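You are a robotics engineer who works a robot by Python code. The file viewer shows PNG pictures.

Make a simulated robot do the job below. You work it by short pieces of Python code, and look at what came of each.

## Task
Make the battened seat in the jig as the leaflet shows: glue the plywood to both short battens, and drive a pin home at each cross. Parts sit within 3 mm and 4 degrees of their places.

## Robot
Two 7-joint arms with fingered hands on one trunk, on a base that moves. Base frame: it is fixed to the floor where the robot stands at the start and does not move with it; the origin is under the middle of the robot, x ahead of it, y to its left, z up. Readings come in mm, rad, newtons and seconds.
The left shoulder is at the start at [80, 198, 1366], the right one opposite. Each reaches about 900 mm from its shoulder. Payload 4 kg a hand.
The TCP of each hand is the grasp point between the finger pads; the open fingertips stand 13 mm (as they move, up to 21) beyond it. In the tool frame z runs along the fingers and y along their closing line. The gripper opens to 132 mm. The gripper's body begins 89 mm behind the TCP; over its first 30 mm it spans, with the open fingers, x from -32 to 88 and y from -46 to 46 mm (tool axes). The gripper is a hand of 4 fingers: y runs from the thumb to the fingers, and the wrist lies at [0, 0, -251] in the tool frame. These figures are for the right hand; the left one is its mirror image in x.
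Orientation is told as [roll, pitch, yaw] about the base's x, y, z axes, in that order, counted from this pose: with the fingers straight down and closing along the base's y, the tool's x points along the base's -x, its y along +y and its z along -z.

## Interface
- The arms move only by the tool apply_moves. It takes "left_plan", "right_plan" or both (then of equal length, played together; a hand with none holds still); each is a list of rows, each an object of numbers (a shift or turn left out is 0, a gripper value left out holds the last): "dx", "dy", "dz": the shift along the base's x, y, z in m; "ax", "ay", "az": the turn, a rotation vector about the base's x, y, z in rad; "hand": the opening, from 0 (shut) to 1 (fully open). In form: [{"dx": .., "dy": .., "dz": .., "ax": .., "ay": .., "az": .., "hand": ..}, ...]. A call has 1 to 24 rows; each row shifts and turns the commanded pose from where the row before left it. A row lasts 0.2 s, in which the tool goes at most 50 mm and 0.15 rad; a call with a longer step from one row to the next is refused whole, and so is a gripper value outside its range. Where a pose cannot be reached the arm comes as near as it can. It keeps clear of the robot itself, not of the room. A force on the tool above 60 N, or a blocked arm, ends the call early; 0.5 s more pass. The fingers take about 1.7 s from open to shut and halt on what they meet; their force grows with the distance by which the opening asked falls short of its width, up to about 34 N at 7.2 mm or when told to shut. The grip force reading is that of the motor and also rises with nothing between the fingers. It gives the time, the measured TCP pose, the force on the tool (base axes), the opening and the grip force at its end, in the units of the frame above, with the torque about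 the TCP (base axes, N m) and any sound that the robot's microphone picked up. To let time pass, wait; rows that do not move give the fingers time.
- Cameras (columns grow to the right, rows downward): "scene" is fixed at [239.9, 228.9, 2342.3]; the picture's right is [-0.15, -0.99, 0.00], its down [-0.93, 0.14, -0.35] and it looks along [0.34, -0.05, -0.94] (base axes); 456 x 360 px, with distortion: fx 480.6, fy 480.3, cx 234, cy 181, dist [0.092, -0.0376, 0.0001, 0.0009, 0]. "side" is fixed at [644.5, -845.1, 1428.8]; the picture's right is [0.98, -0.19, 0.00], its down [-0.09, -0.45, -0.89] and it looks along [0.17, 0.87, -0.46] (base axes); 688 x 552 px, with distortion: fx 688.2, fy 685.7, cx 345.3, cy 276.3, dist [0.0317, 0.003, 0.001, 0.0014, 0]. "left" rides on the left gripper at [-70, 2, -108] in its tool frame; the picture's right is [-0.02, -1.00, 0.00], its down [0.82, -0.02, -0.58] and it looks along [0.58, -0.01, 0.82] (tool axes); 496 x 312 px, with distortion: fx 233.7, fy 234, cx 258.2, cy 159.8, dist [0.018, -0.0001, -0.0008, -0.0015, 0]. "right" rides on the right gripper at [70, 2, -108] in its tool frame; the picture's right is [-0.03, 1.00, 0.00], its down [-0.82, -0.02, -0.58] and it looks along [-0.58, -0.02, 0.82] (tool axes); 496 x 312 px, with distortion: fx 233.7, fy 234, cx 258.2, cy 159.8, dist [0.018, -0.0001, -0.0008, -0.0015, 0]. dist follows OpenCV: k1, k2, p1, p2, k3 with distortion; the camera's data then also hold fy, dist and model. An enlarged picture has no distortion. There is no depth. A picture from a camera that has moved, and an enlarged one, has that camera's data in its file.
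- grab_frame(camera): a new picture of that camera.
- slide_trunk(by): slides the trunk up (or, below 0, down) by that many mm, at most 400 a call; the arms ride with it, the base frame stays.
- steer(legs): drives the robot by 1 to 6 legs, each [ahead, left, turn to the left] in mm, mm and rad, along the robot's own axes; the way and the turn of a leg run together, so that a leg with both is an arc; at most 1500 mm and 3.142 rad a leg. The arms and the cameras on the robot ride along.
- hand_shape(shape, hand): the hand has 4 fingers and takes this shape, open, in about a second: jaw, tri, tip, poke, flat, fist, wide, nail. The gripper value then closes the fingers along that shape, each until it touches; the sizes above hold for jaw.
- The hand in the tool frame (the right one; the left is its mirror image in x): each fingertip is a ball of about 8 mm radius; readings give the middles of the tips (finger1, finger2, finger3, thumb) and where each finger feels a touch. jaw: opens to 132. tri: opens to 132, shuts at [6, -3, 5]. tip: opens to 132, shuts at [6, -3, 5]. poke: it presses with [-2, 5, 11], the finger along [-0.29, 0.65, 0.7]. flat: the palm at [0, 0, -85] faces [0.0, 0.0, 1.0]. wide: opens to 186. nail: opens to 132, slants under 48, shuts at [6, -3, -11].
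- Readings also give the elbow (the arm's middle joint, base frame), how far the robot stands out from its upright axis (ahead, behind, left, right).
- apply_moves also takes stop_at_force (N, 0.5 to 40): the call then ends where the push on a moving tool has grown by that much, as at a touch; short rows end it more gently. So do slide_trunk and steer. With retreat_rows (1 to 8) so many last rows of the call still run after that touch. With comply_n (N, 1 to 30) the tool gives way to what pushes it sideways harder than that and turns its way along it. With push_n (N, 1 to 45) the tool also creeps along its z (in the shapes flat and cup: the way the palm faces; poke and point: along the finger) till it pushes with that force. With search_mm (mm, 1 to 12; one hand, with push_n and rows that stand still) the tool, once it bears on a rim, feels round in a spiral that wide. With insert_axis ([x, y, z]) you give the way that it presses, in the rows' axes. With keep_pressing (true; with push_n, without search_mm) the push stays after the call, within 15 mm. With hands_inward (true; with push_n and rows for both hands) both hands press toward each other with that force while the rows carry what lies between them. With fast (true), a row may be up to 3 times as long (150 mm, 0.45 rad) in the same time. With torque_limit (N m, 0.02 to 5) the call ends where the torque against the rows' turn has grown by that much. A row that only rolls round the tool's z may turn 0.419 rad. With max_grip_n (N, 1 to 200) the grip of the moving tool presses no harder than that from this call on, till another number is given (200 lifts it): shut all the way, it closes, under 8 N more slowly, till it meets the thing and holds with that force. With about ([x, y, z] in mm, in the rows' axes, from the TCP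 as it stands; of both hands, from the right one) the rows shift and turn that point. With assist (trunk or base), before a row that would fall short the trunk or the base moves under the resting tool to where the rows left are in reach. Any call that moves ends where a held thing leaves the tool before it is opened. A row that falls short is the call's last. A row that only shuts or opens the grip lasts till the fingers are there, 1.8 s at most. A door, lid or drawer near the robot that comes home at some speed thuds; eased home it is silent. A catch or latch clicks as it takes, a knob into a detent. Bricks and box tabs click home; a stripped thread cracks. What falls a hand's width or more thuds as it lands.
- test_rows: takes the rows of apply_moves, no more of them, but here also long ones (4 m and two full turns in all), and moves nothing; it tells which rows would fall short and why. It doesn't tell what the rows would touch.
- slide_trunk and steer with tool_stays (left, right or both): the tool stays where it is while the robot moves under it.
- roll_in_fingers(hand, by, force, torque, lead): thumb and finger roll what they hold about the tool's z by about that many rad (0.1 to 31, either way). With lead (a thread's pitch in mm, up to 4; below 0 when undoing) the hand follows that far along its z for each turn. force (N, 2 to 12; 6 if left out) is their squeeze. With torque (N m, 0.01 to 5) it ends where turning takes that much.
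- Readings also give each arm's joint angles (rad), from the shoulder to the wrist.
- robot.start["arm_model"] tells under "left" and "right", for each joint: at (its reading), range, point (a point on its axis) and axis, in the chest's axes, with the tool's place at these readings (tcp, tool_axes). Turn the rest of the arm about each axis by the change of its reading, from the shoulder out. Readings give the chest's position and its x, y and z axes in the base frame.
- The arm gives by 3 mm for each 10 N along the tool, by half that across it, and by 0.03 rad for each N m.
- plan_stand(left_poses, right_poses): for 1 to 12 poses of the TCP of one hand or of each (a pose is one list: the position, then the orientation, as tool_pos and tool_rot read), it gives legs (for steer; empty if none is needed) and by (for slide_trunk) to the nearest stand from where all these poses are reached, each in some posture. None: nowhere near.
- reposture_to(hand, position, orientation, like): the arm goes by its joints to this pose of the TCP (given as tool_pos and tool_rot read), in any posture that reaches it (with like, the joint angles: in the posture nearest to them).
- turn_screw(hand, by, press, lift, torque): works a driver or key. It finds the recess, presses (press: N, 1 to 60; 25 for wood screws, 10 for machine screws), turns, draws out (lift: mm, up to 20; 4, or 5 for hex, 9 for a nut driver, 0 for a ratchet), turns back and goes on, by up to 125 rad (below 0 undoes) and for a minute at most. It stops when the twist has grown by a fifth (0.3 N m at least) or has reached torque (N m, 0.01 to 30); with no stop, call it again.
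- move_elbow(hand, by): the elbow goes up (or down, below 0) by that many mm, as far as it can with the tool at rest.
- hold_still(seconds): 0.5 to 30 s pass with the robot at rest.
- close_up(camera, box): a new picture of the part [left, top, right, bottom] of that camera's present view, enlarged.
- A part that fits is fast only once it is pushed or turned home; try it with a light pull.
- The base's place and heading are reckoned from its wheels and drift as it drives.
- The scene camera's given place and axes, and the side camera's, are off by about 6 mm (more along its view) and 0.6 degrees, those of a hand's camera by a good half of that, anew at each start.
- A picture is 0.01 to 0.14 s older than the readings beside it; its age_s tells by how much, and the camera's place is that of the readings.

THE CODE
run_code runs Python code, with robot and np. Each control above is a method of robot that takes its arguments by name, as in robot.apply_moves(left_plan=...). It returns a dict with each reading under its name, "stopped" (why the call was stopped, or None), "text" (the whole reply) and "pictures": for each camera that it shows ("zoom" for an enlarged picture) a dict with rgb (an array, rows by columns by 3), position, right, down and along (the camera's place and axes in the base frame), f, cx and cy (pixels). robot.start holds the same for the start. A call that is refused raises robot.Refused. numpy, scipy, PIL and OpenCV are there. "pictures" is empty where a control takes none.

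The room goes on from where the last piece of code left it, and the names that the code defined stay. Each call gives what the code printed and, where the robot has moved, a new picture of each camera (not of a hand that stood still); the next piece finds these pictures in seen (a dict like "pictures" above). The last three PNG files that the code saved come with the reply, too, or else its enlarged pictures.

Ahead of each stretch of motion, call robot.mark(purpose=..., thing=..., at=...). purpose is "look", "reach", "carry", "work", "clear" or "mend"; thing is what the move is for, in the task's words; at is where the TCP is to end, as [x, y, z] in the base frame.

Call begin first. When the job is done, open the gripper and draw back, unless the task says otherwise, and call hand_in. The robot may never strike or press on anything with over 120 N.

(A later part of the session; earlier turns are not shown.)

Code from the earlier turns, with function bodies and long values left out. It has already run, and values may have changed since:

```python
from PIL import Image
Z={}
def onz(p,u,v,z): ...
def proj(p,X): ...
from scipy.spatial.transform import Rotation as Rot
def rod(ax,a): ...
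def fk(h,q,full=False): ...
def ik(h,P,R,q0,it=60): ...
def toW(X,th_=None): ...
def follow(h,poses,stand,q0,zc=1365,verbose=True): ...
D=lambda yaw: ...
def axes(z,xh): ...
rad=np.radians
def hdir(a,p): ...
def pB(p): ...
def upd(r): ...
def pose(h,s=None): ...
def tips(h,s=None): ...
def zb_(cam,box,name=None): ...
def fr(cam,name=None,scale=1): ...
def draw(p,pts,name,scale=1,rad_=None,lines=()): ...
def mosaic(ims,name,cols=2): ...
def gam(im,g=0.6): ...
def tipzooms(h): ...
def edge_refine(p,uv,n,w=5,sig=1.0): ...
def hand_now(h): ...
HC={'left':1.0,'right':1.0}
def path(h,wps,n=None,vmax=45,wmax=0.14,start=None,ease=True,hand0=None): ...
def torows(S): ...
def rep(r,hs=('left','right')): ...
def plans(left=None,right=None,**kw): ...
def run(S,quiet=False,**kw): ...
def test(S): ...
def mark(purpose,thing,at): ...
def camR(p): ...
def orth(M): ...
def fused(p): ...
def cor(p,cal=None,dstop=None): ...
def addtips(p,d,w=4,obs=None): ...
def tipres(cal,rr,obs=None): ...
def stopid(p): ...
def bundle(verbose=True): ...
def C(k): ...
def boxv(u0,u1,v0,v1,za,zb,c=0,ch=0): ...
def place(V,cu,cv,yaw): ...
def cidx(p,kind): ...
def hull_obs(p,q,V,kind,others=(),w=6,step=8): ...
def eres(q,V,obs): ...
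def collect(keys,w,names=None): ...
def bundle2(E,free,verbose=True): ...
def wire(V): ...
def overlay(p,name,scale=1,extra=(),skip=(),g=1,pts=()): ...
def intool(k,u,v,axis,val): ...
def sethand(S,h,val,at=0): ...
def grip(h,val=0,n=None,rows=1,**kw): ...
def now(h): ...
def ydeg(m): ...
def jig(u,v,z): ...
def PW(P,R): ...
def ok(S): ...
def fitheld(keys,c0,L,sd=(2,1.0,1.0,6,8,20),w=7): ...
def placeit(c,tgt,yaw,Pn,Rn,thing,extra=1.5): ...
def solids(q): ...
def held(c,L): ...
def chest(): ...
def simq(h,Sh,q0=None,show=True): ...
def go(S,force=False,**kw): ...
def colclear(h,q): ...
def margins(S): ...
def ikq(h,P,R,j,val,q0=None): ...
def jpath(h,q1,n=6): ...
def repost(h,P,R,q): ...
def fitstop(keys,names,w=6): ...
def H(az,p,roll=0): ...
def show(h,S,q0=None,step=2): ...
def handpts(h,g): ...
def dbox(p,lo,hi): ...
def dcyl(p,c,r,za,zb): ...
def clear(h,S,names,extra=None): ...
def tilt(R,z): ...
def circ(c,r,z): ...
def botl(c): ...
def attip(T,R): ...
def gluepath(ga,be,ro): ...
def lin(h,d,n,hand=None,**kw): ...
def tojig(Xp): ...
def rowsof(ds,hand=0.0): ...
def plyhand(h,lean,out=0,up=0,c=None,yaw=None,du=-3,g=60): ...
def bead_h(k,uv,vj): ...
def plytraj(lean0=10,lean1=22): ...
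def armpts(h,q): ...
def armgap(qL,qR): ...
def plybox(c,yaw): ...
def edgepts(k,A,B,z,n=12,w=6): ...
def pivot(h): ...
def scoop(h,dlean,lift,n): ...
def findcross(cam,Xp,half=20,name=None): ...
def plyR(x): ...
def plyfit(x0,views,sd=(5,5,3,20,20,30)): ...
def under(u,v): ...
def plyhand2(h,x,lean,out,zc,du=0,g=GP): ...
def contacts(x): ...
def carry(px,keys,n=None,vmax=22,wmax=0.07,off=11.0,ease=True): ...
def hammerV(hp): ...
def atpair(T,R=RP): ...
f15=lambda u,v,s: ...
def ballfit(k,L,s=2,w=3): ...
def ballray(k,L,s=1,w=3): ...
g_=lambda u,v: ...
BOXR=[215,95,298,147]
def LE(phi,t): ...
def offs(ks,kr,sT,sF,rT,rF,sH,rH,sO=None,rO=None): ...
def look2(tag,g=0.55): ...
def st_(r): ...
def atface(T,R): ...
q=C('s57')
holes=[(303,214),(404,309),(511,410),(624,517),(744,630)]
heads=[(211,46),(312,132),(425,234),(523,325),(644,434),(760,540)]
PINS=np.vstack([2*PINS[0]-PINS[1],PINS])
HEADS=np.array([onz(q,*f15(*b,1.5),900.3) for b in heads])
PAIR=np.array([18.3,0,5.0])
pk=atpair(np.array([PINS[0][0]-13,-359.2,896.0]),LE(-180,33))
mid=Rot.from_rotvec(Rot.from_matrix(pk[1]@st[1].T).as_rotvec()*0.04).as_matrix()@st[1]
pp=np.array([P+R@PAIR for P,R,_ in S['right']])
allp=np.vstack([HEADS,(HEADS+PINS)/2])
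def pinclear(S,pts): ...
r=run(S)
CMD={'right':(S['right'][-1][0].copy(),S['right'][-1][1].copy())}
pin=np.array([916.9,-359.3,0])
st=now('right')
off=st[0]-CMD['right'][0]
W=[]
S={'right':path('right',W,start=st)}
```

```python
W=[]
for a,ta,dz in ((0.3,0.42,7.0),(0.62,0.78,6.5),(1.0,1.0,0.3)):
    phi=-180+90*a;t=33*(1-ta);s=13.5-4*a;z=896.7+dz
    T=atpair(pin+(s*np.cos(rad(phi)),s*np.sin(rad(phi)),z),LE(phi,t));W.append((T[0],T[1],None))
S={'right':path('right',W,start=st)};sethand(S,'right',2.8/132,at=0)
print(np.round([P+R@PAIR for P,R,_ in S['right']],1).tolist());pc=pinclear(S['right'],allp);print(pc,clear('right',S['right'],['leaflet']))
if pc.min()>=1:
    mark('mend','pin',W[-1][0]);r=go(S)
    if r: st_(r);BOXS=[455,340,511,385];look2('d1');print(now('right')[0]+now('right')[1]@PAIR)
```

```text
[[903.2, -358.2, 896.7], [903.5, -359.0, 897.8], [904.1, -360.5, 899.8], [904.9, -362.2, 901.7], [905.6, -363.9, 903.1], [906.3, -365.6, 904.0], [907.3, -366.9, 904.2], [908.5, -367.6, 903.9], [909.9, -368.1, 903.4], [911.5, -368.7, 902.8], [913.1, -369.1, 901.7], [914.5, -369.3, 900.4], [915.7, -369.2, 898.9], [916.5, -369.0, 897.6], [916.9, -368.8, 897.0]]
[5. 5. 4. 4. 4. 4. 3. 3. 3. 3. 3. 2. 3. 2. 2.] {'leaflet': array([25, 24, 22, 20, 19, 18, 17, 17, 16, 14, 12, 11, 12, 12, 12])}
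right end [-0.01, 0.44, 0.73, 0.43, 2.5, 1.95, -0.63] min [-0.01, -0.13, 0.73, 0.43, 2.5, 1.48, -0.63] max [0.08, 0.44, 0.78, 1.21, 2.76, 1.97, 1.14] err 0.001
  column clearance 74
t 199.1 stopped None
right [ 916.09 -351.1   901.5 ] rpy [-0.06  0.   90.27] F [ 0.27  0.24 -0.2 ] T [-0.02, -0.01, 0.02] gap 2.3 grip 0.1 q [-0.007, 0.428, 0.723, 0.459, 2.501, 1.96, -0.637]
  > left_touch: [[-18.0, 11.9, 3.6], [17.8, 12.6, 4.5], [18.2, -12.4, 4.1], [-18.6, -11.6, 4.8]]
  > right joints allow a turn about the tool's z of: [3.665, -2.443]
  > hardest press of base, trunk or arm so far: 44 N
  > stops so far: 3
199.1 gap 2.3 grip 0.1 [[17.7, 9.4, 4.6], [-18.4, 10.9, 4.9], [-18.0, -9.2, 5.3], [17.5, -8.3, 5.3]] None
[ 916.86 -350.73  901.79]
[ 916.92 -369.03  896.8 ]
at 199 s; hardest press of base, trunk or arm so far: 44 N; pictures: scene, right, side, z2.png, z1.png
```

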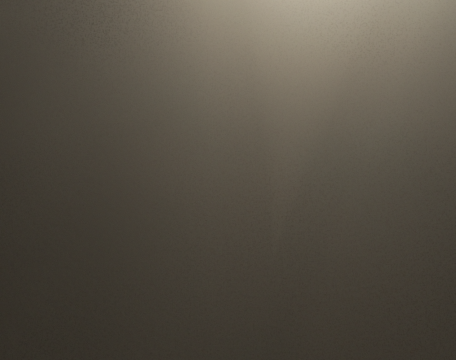

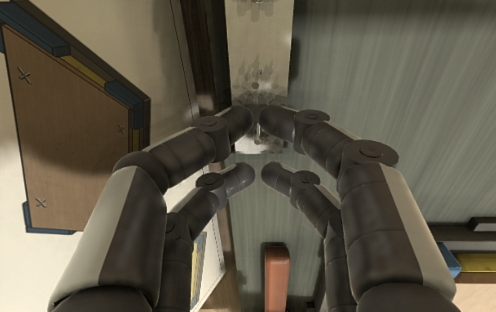

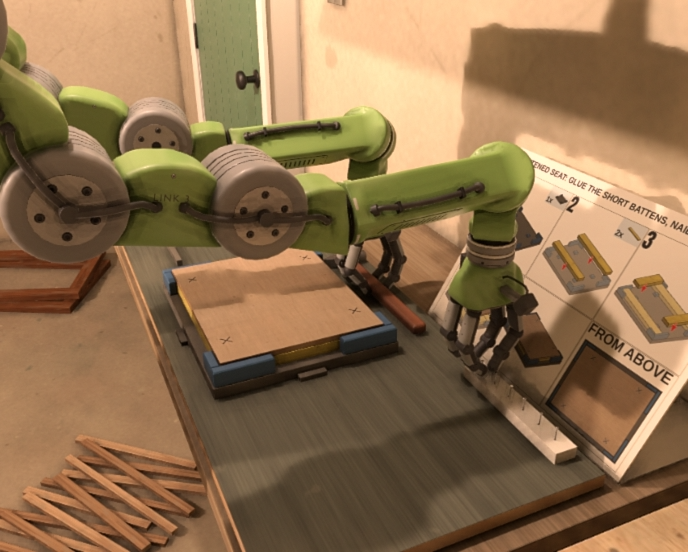

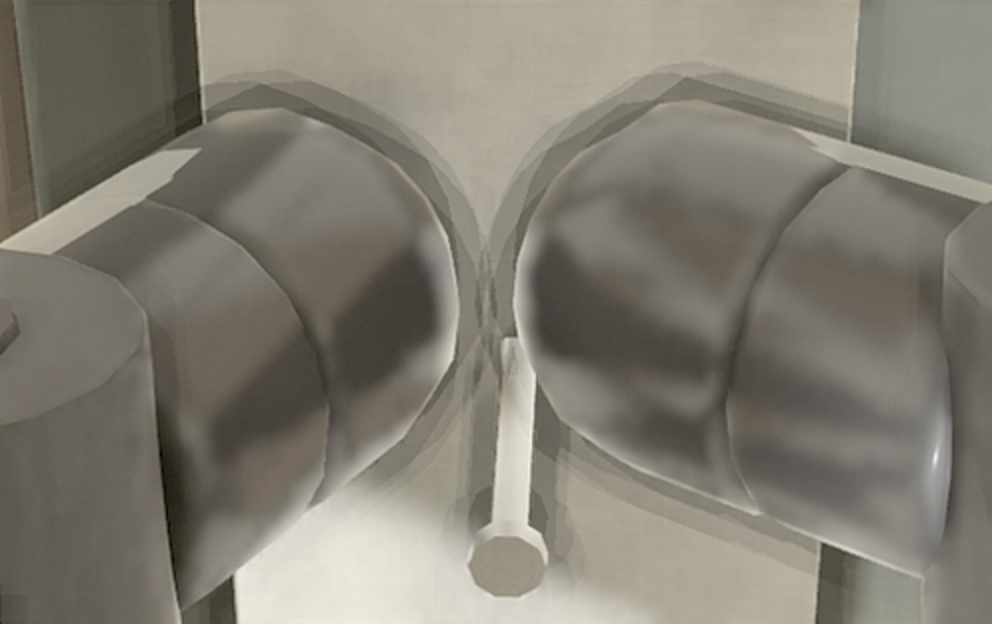

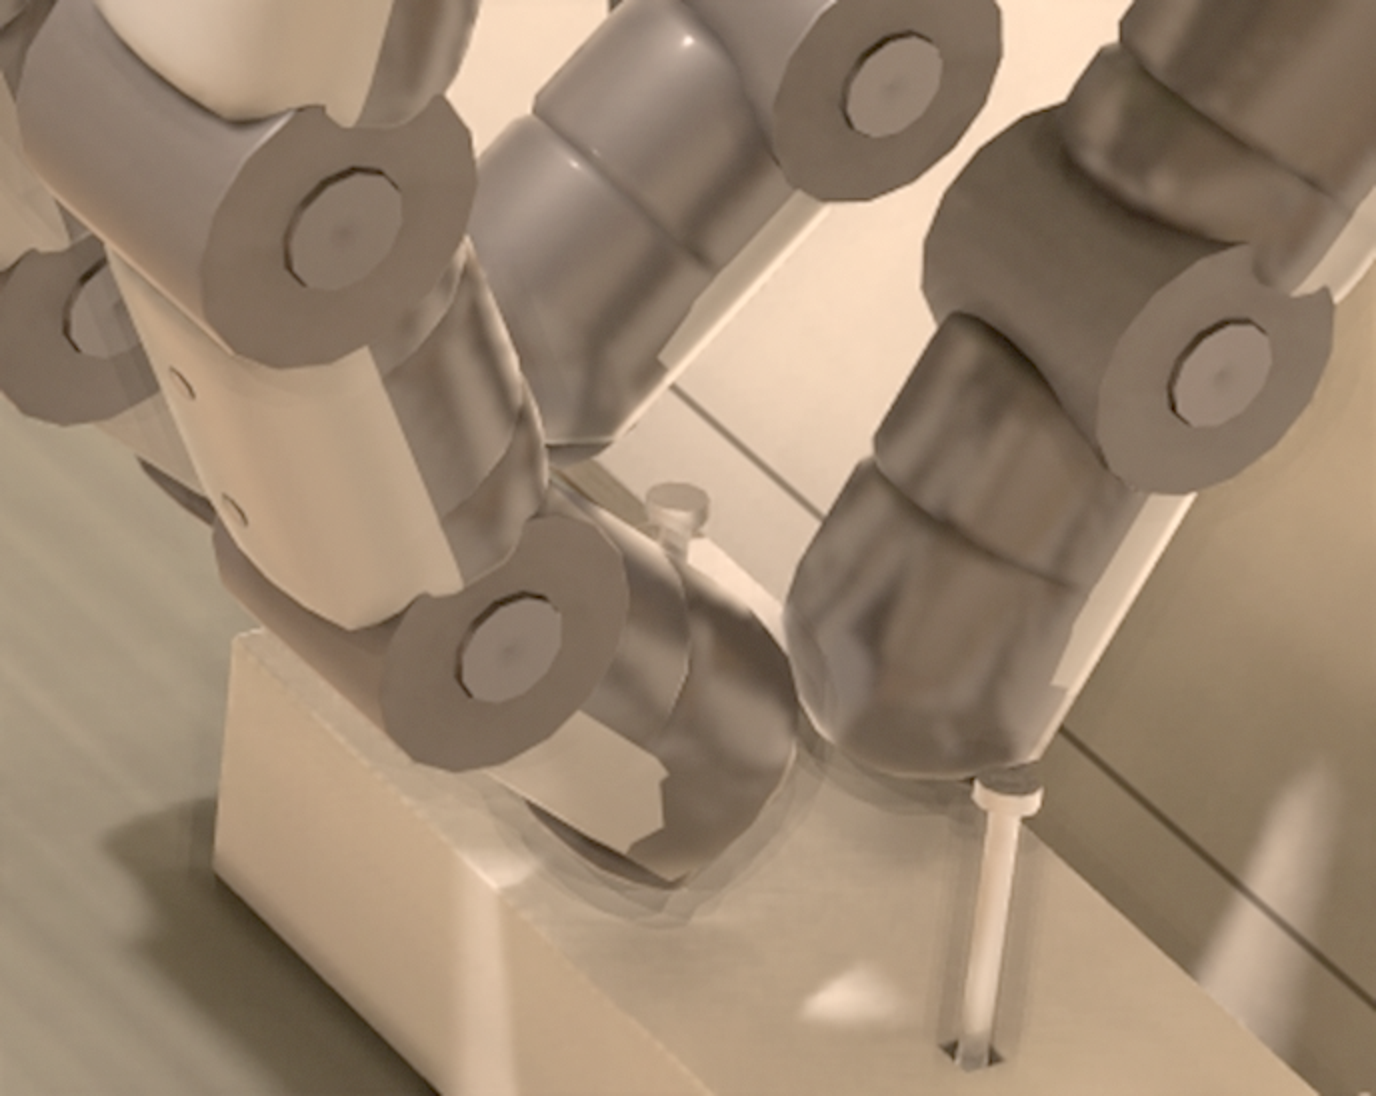

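```python
rT_=[(300,113),(365,148),(418,195),(448,250),(459,305),(447,365),(415,425)];rF_=[(655,108),(595,138),(550,182),(522,245),(514,305),(530,365),(568,425)]
o=offs('sd1','Rd1',[(800,560),(783,620),(795,685),(835,742),(885,768),(940,777)],[(730,575),(772,618),(796,680),(788,755),(750,812),(705,857)],rT_,rF_,(677,497),(506,566))
for L in (rT_,rF_):
    oo,a,sn=ballfit('Rd1',L);t=(5-oo[2])/a[2];print(oo+a*t,'r',t*sn)
print('hole',intool('Rd1',*f15(518,366,2),2,17.3))
```

```text
thumb [ 926.67 -369.03  895.77] [18.33, -9.75, 6.04] [0.3, 0.3]
finger [ 907.51 -368.54  895.86] [17.78, 9.41, 5.93] [0.3, 0.3]
head [ 916.6  -358.85  901.49] [8.13, 0.29, 0.31] [0.2, 0.2]
[18.54 -9.47  5.  ] r 8.035911396941419
[18.54  9.16  5.  ] r 8.07404717491373
hole [ 9.1   1.03 17.3 ]
at 199 s; hardest press of base, trunk or arm so far: 44 N; pictures: none, as the robot has not moved
```

```python
mark('mend','pin',now('right')[0]+(-0.8,9.8,0))
r=upd(robot.apply_moves(right_plan=rowsof([(-0.6,2.5,0),(-0.2,3.5,0),(0,2.5,0),(0,1.3,0)],hand=None)));st_(r)
look2('d2')
```

```text
200.2 gap 2.3 grip 0.0 [[17.7, 9.4, 4.6], [-18.4, 10.9, 4.9], [-18.0, -9.2, 5.3], [17.5, -8.3, 5.3]] None
[ 916.47 -341.07  901.78]
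at 200 s; hardest press of base, trunk or arm so far: 44 N; pictures: scene, right, side, z2.png, z1.png
```

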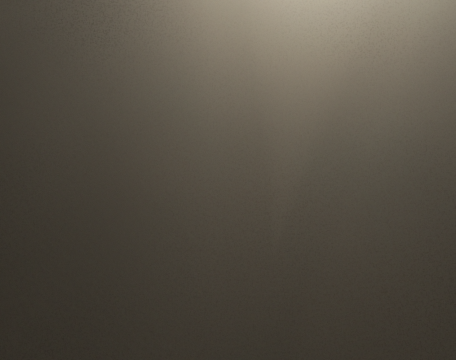

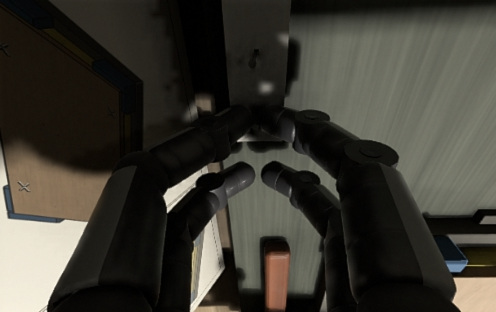

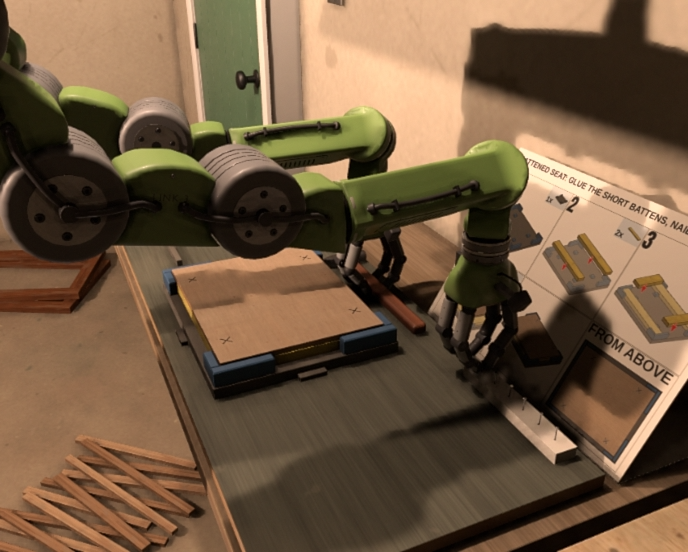

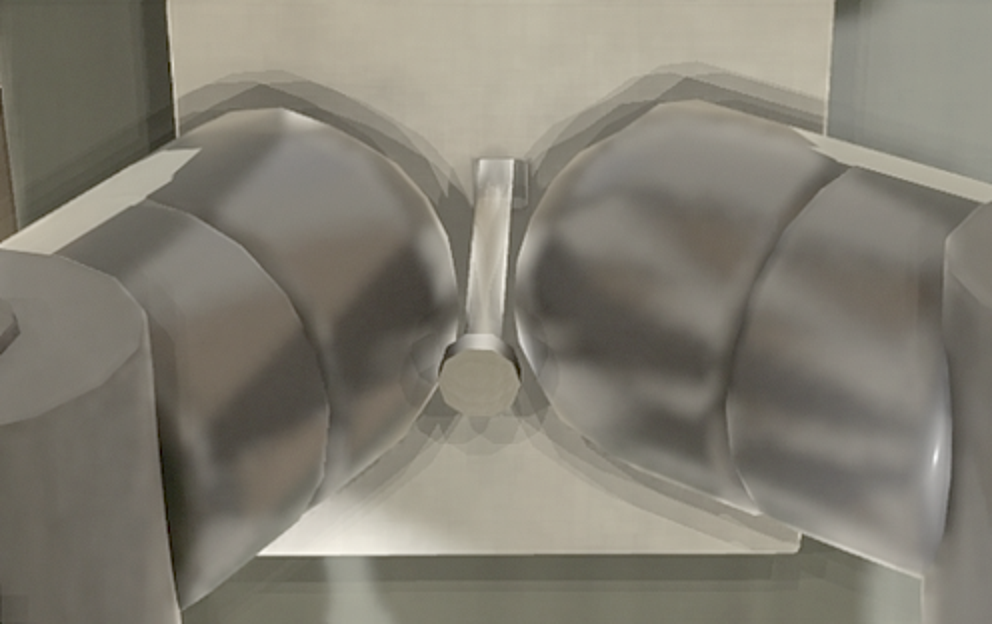

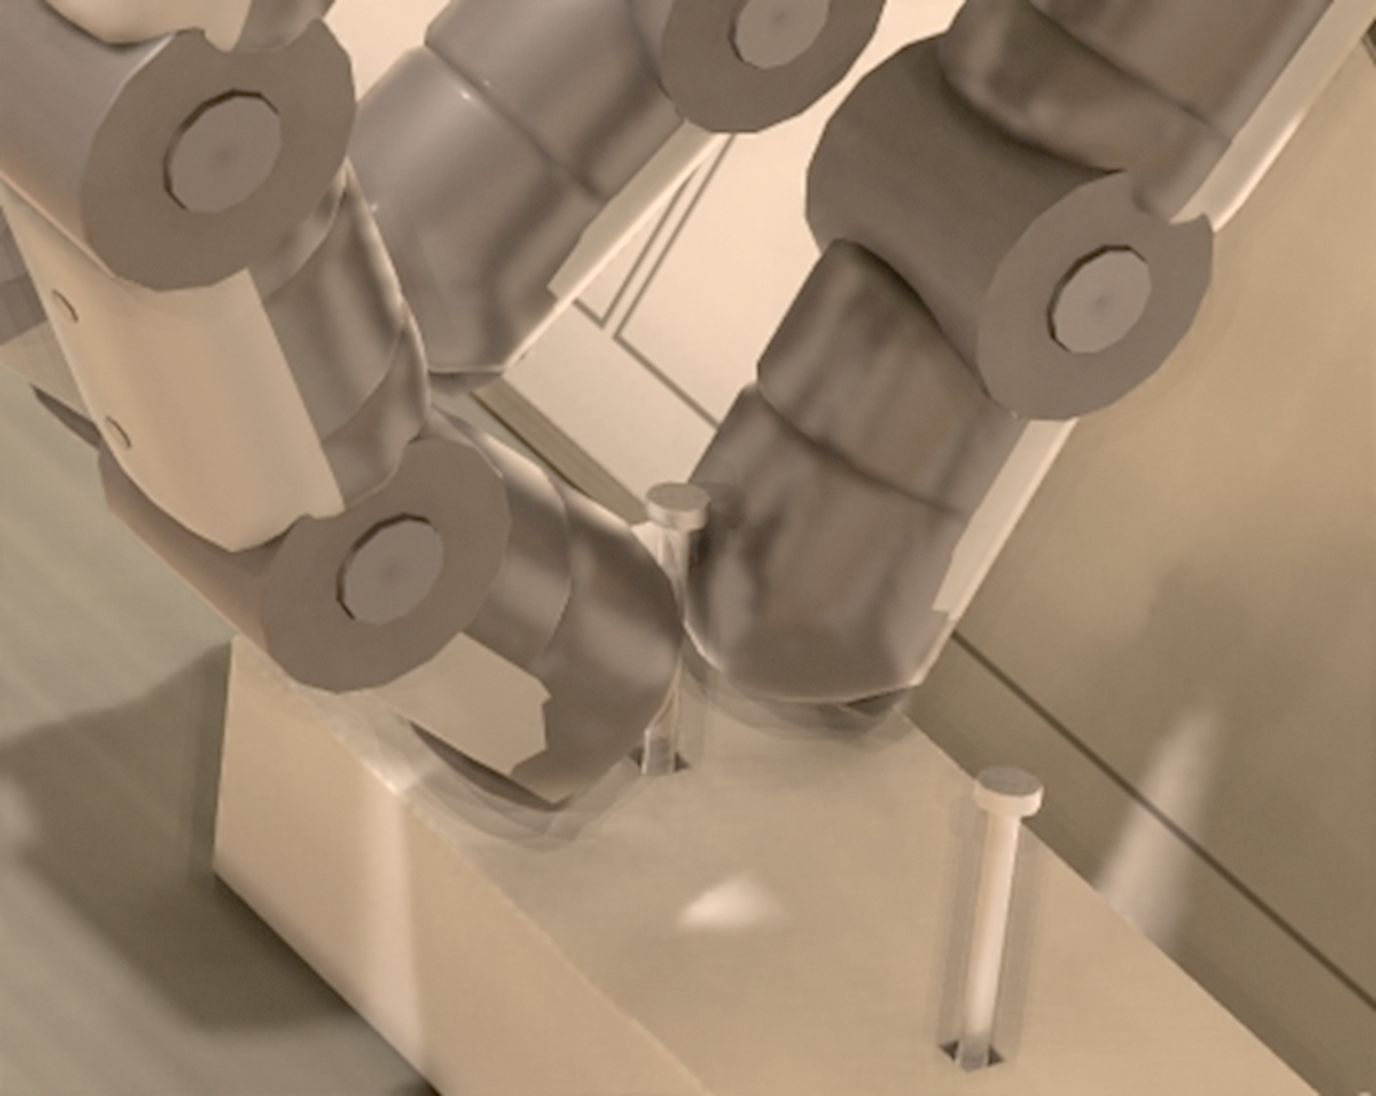

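```python
sT_=[(692,480),(676,545),(688,610),(722,665),(772,692),(830,700)];sF_=[(615,510),(655,550),(682,610),(672,685),(637,738),(595,780)]
o=offs('sd2','Rd2',sT_,sF_,rT_,rF_,(677,497),(480,384),(660,765),(495,187))
for z in(-1,0,0.3,1):print(z,intool('Rd2',*f15(480,384,2),2,z))
print(ballray('Rd2',rT_,2)[0]*2+.5,ballray('Rd2',rF_,2)[0]*2+.5)
```

```text
thumb [ 926.22 -359.19  895.01] [18.12, -9.75, 6.77] [0.4, 0.4]
finger [ 907.12 -358.83  894.86] [17.76, 9.35, 6.89] [0.2, 0.2]
head [ 917.14 -357.96  900.85] [16.89, -0.68, 0.92] [0.4, 0.4]
hole [ 916.53 -359.7   884.2 ] [18.64, -0.03, 17.57] [0.4, 0.4]
-1 [17.52 -0.43 -1.  ]
0 [17.01 -0.46  0.  ]
0.3 [16.86 -0.46  0.3 ]
1 [16.5  -0.48  1.  ]
[274.8  302.61] [705.44 294.88]
at 200 s; hardest press of base, trunk or arm so far: 44 N; pictures: none, as the robot has not moved
```

```python
mark('carry','pin',now('right')[0]+(0,1,6))
r=upd(robot.apply_moves(right_plan=rowsof([(0.1,1.0,0),(0,0,0.8),(0,0,2.2),(0,0,3.0)],hand=None)));st_(r)
look2('d3')
```

```text
201.5 gap 2.3 grip 0.0 [[17.7, 9.4, 4.6], [-18.4, 10.9, 4.9], [-18.0, -9.2, 5.3], [17.5, -8.3, 5.3]] None
[ 916.81 -340.61  907.17]
at 201 s; hardest press of base, trunk or arm so far: 44 N; pictures: scene, right, side, z2.png, z1.png
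```

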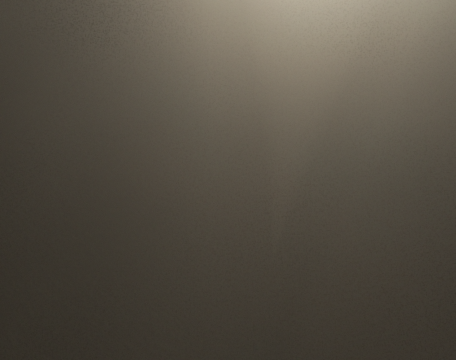

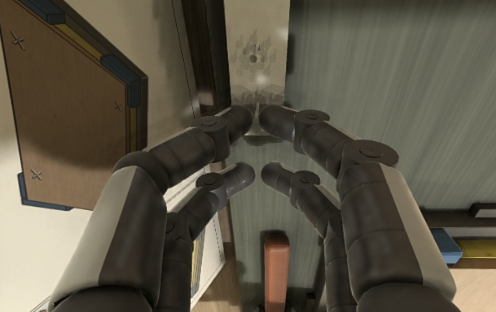

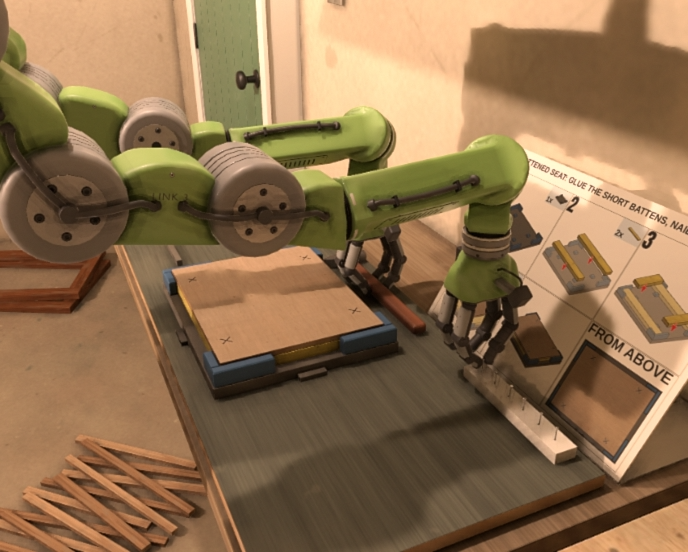

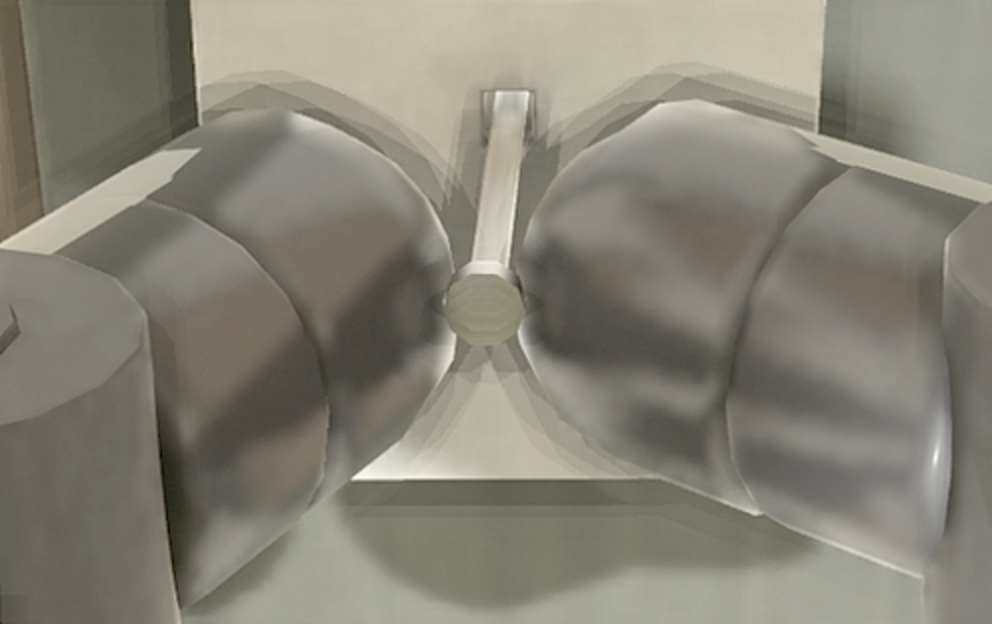

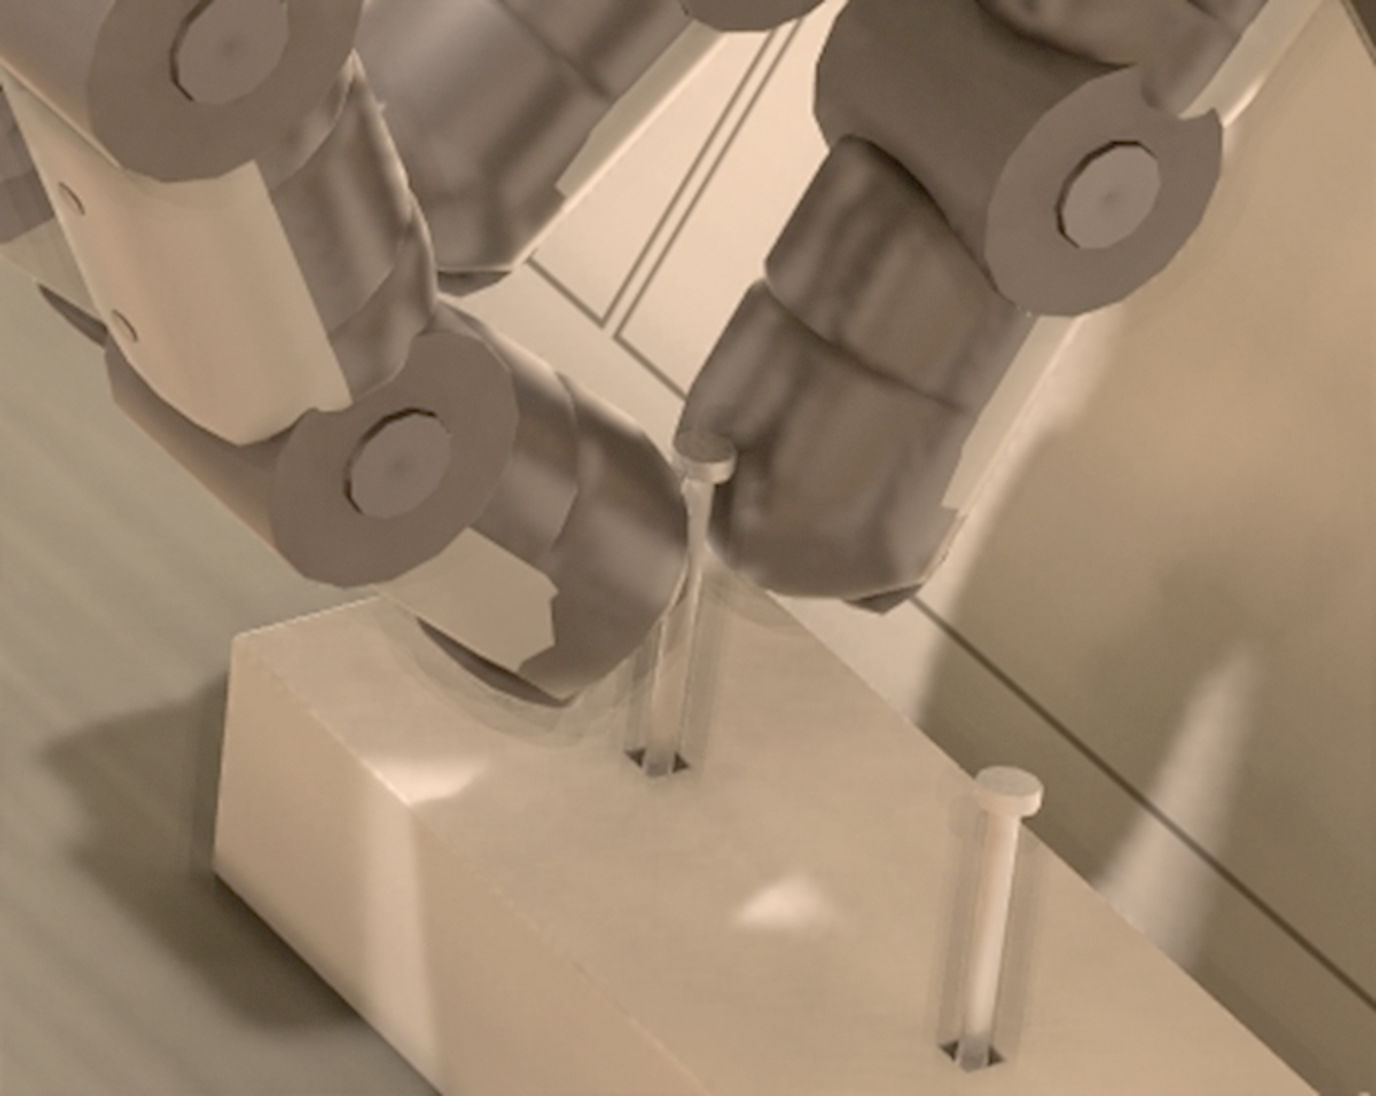

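```python
sh=lambda L,d:[(a+d[0],b+d[1]) for a,b in L]
o=offs('sd3','Rd3',[(700,375),(683,420),(740,575),(780,592),(830,598)],sh(sF_,(8,-103)),rT_,rF_,(705,447),(484,311),(660,766),(510,110))
# fixed camera-in-tool frame
def camT(k):
    q=C(k);P,R=q['toolf'];return q
def rel(k,uv,h,s=2):
    "point seen at uv, h mm above the balls' middles: x,y from the middle between the balls"
    q=C(k);P,R=q['toolf'];c=[]
    for L in (rT_,rF_):
        oo,a,sn=ballfit(k,L);c.append(oo+a*(5-oo[2])/a[2])
    X=intool(k,*f15(*uv,s),2,5-h);return X-(c[0]+c[1])/2,np.linalg.norm(c[0]-c[1])-16
for h in(3,3.5,4,4.5): print(h,rel('Rd3',(484,311),h))
print(rel('Rd2',(480,384),5.9))
```

```text
thumb [ 926.43 -358.94  901.48] [18.32, -9.66, 5.68] [0.1, 0.1]
finger [ 907.32 -358.63  901.36] [18.04, 9.45, 5.8] [0.1, 0.1]
head [ 917.07 -360.31  905.45] [19.7, -0.3, 1.7] [0.2, 0.2]
hole [ 915.88 -360.92  884.94] [20.33, 0.89, 22.22] [0.1, 0.1]
3 (array([ 0.89, -0.13, -3.  ]), np.float64(2.8872931182784356))
3.5 (array([ 1.13, -0.12, -3.5 ]), np.float64(2.8872931182784356))
4 (array([ 1.37, -0.11, -4.  ]), np.float64(2.8872931182784356))
4.5 (array([ 1.61, -0.1 , -4.5 ]), np.float64(2.8872931182784356))
(array([-1.08, -0.43, -5.9 ]), np.float64(2.6730205753121297))
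at 201 s; hardest press of base, trunk or arm so far: 44 N; pictures: none, as the robot has not moved
```

```python
mark('mend','pin',now('right')[0]+(0,0,-5))
r=upd(robot.apply_moves(right_plan=rowsof([(0,0,-2),(0,0,-2),(0,0,-1)],hand=None)));st_(r)
look2('d4')
```

```text
202.2 gap 2.3 grip 0.0 [[17.7, 9.4, 4.6], [-18.4, 10.9, 4.9], [-18.0, -9.2, 5.3], [17.5, -8.3, 5.3]] None
[ 916.58 -340.29  903.46]
at 202 s; hardest press of base, trunk or arm so far: 44 N; pictures: scene, right, side, z2.png, z1.png
```

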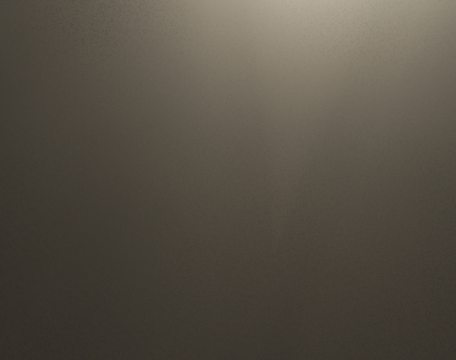

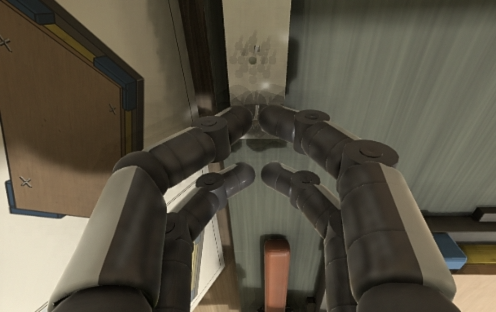

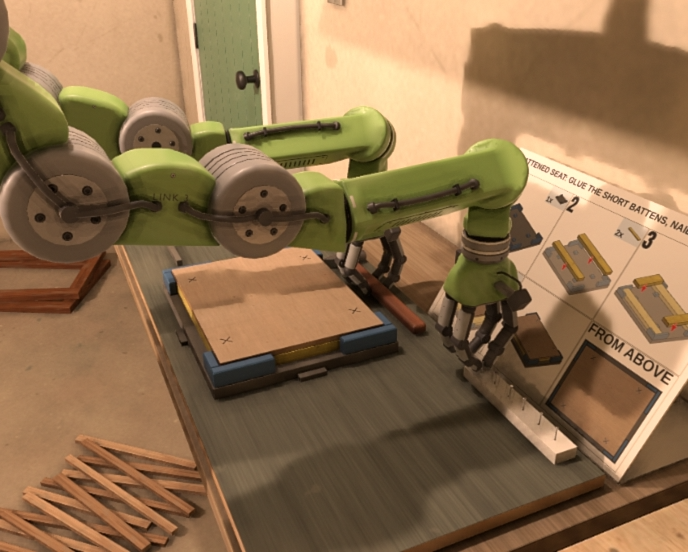

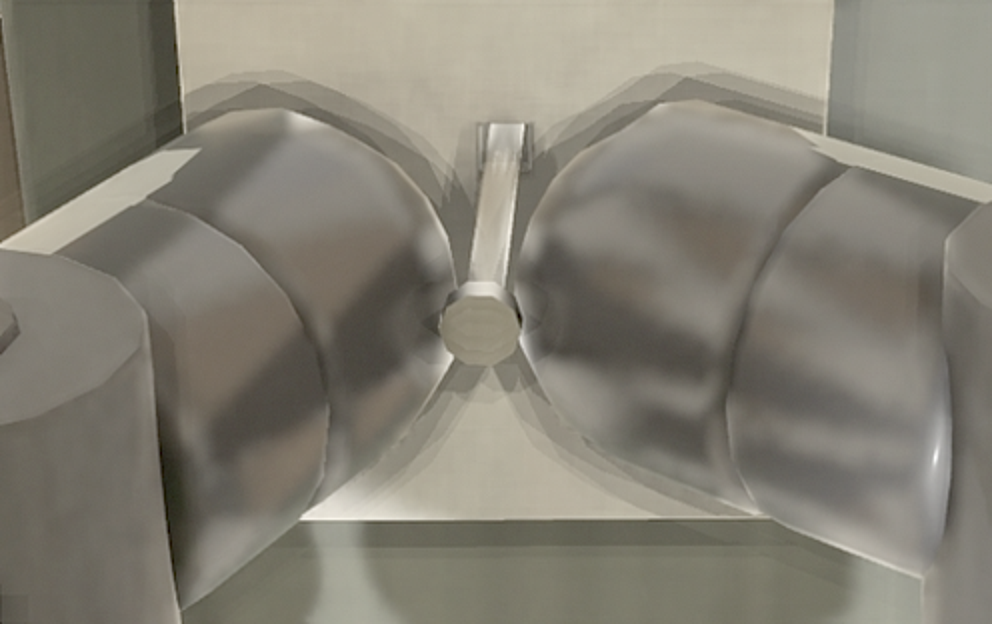

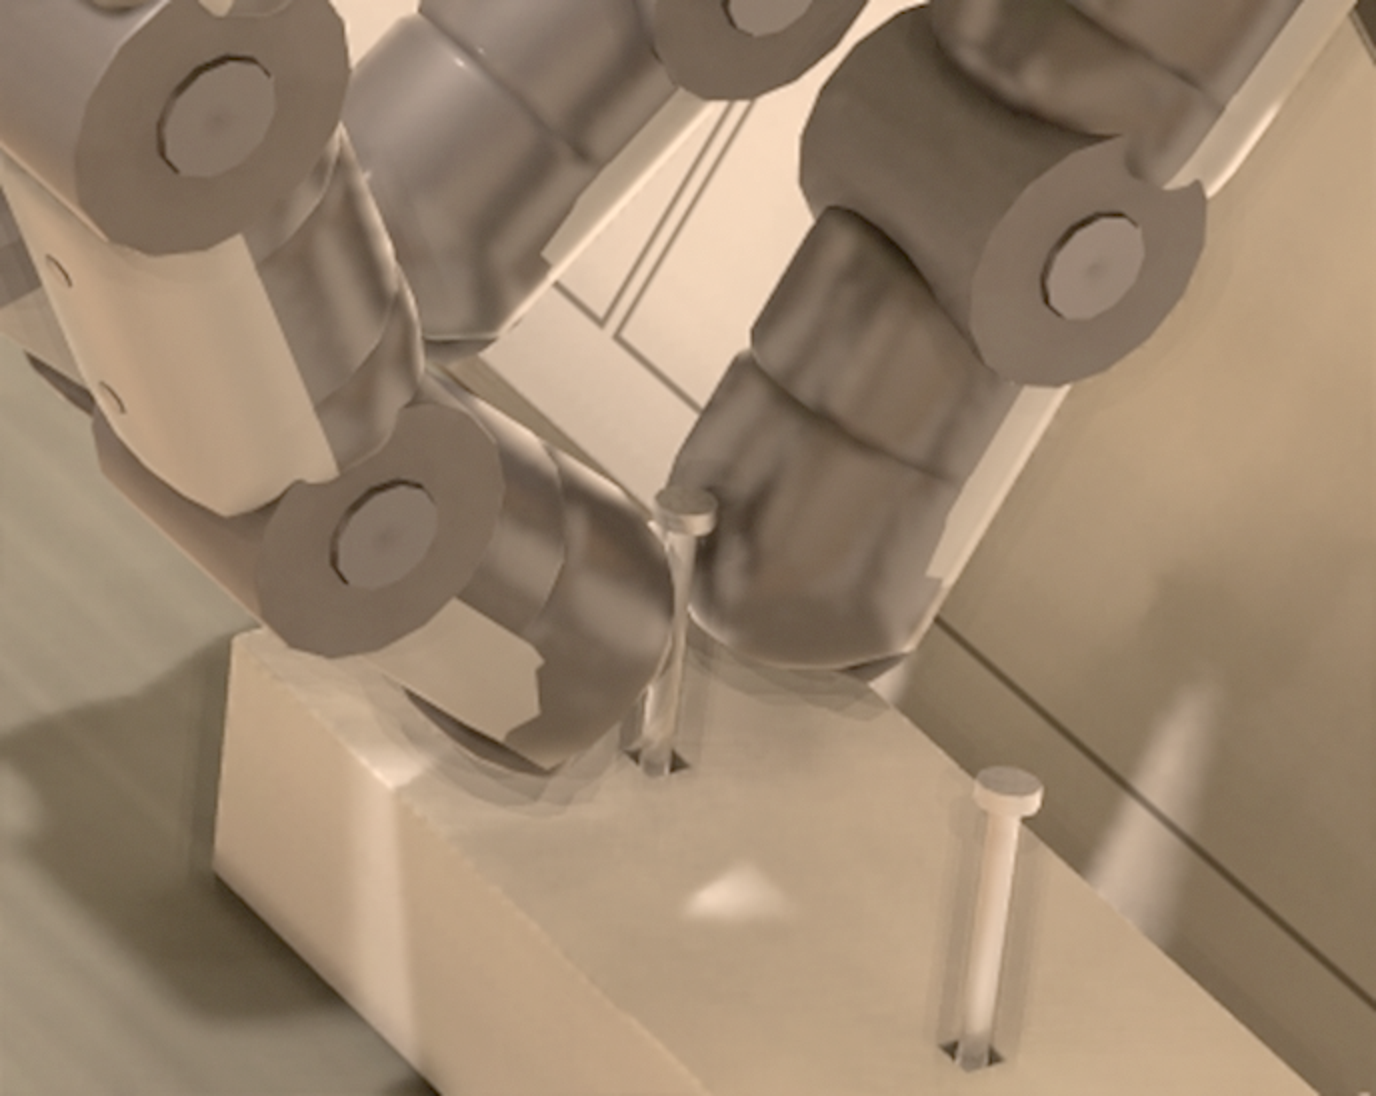

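```python
for h in(3.5,4,4.5): print(h,rel('Rd4',(481,331),h))
J={'d1':(511,648),'d2':(391,570),'d3':(399,464),'d4':(385,534)};E={'d2':553,'d3':479,'d4':520};HO={'d2':(501,159),'d3':(509,90),'d4':(505,123)}
q=C('Rd2');P0,R0=q['toolf'];qs=C('sd2')
from scipy.optimize import least_squares
Xj=P0+R0@np.array([27.5,25,-12]);Xj=onz(qs,*f15(*J['d2'],2),Xj[2]);Xe=onz(q,*f15(496,553,2),884.5);Xh=onz(q,*f15(*HO['d2'],2),884.5)
for k in('d3','d4'):
    f=lambda d:np.r_[proj(qs,Xj+d)-f15(*J[k],2),proj(q,Xe-d)[1]-f15(0,E[k],2)[1],proj(q,Xh-d)-f15(*HO[k],2)]
    s=least_squares(f,np.zeros(3));print(k,s.x,s.fun)
for k,uv in(('d2',(677,497)),('d4',(686,500))): print(k,onz(qs,*f15(*uv,2),900.7))
```

```text
3.5 (array([ 0.13, -0.21, -3.5 ]), np.float64(2.6893652803721615))
4 (array([ 0.38, -0.19, -4.  ]), np.float64(2.6893652803721615))
4.5 (array([ 0.62, -0.18, -4.5 ]), np.float64(2.6893652803721615))
d3 [0.44 0.88 6.16] [-0.67 -0.28 -0.14  0.46  0.6 ]
d4 [0.22 1.1  1.56] [ 0.01  0.13 -0.51  0.02  0.36]
d2 [ 917.35 -358.22  900.7 ]
d4 [ 917.63 -358.67  900.7 ]
at 202 s; hardest press of base, trunk or arm so far: 44 N; pictures: none, as the robot has not moved
```

```python
mark('carry','pin',now('right')[0]+(0,0,4))
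r=upd(robot.apply_moves(right_plan=rowsof([(0,-0.5,0),(0,0,0.4),(0,0,0.6),(0,0,1.0),(0,0,1.5),(0,0,1.0)],hand=None)));st_(r)
look2('d5')
```

```text
203.8 gap 2.3 grip 0.0 [[17.7, 9.4, 4.6], [-18.4, 10.9, 4.9], [-18.0, -9.2, 5.3], [17.5, -8.3, 5.3]] None
[ 916.61 -340.53  906.8 ]
at 205 s; hardest press of base, trunk or arm so far: 44 N; pictures: scene, right, side, z2.png, z1.png
```

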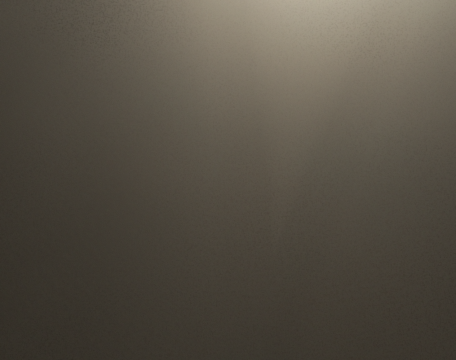

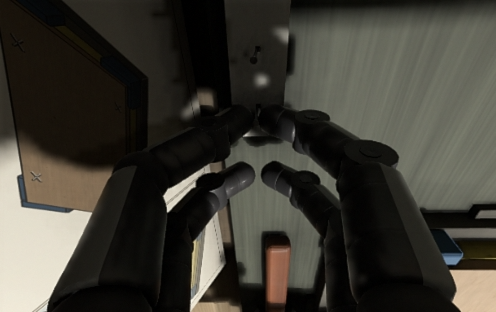

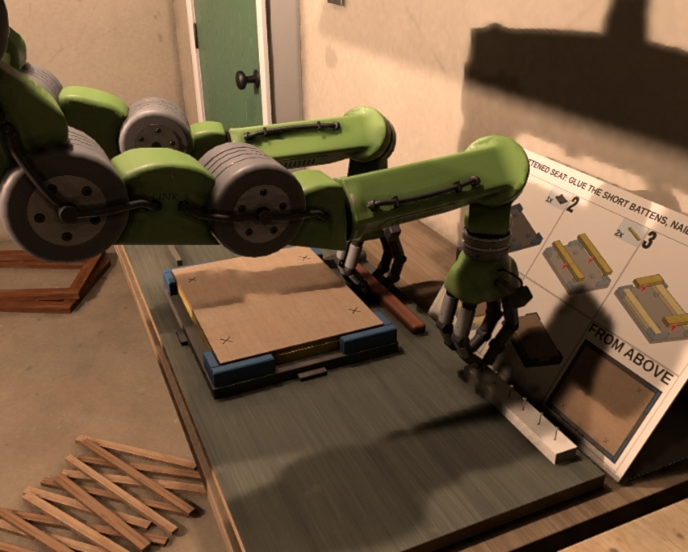

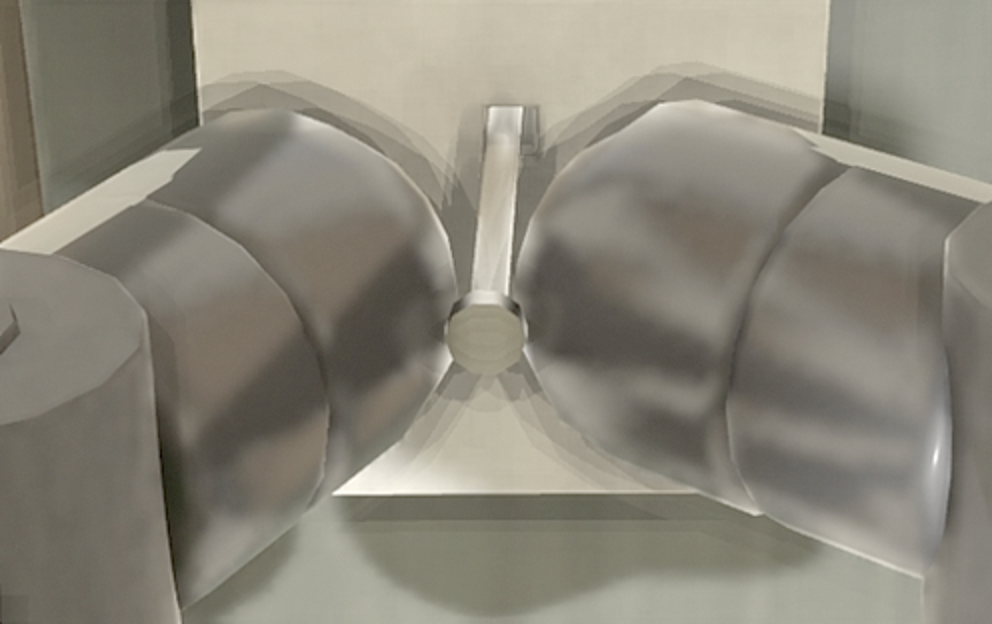

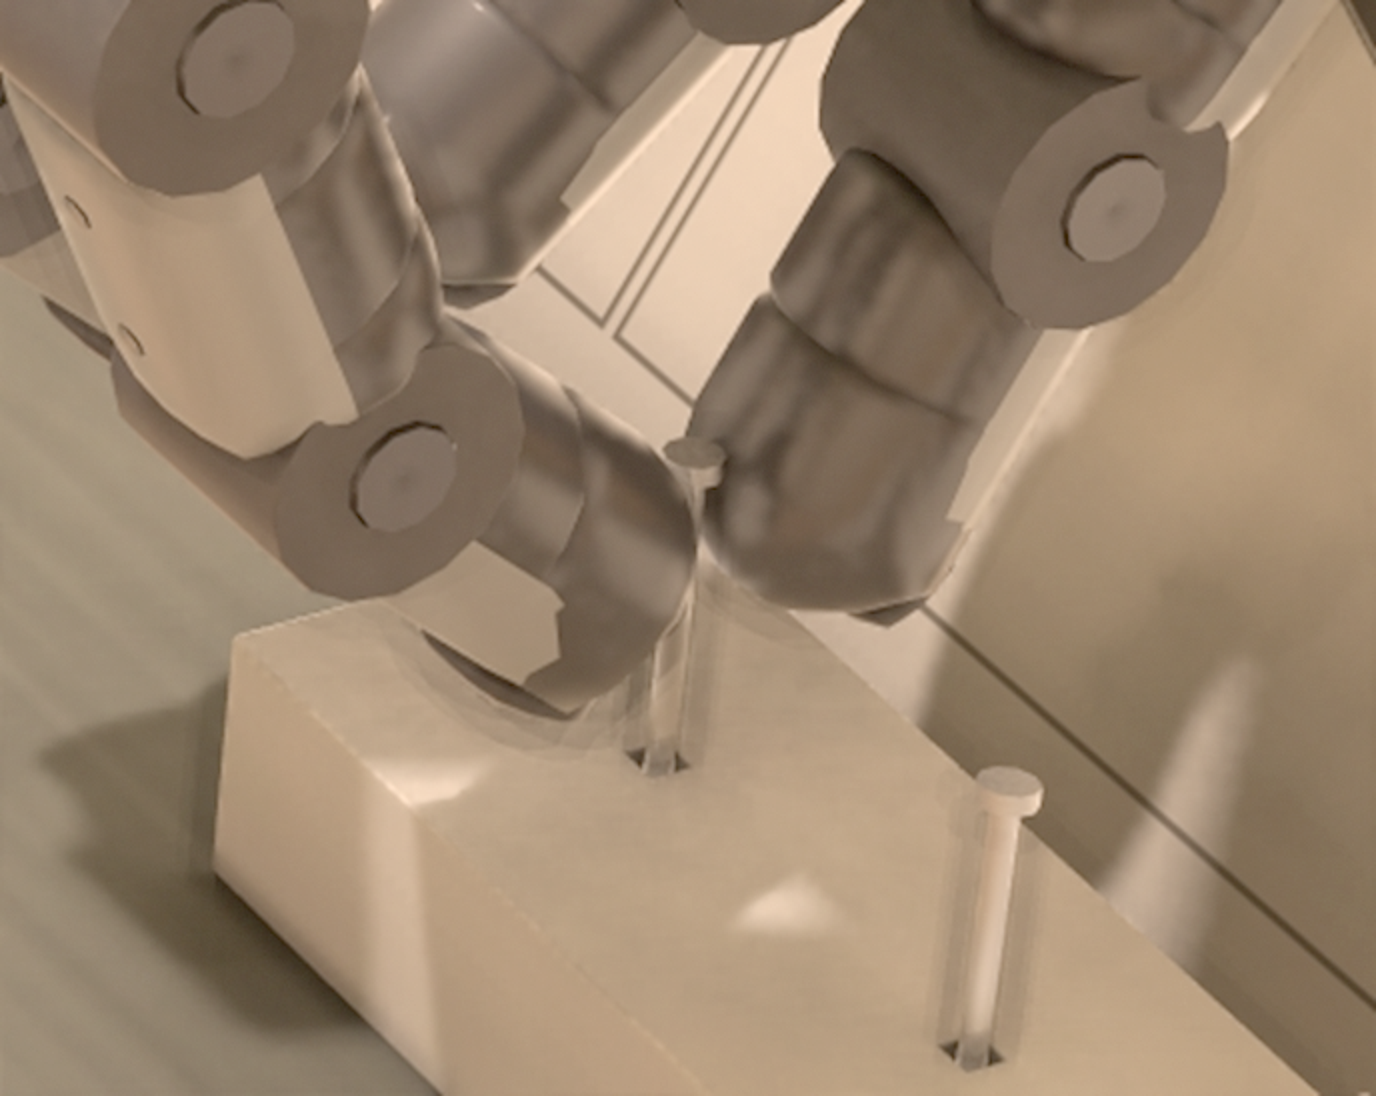

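```python
print(rel('Rd5',(486,339),4))
Z['Re0']=zb_('right',BOXR)
r=upd(robot.apply_moves(right_plan=[{'hand':0.0}],max_grip_n=1));HC['right']=0;st_(r)
Z['Re1']=zb_('right',BOXR)
r=upd(robot.hold_still(seconds=0.5));st_(r);Z['Re2']=zb_('right',BOXR)
r=upd(robot.hold_still(seconds=1.0));st_(r);Z['Re3']=zb_('right',BOXR)
mosaic([gam(Z[k]['rgb']) for k in('Re0','Re1','Re2','Re3')],'z2.png',2)
Z['se3']=zb_('side',BOXS);Image.fromarray(gam(Z['se3']['rgb'])).save('z1.png')
```

```text
(array([ 0.05, -0.15, -4.  ]), np.float64(2.617127019930205))
205.2 gap 0.0 grip 1.4 [[17.9, 8.6, 6.6], [-18.7, 7.8, 4.7], [-18.2, -7.5, 5.2], [17.4, -7.6, 6.2]] [[18.5, 1.1, 5.0], None, None, [19.1, -0.7, 3.8]]
205.8 gap 0.0 grip 1.4 [[17.9, 8.6, 6.6], [-18.7, 7.8, 4.7], [-18.2, -7.5, 5.2], [18.4, -7.4, 3.8]] [[18.3, 1.7, 4.8], None, None, [19.2, -0.7, 2.5]]
206.8 gap 0.0 grip 1.5 [[17.9, 8.6, 6.6], [-18.7, 7.8, 4.7], [-18.2, -7.5, 5.2], [18.4, -7.4, 3.8]] [[19.5, 1.5, 5.2], None, None, [18.8, -0.9, 3.3]]
at 207 s; hardest press of base, trunk or arm so far: 44 N; pictures: scene, side, z2.png, z1.png
```

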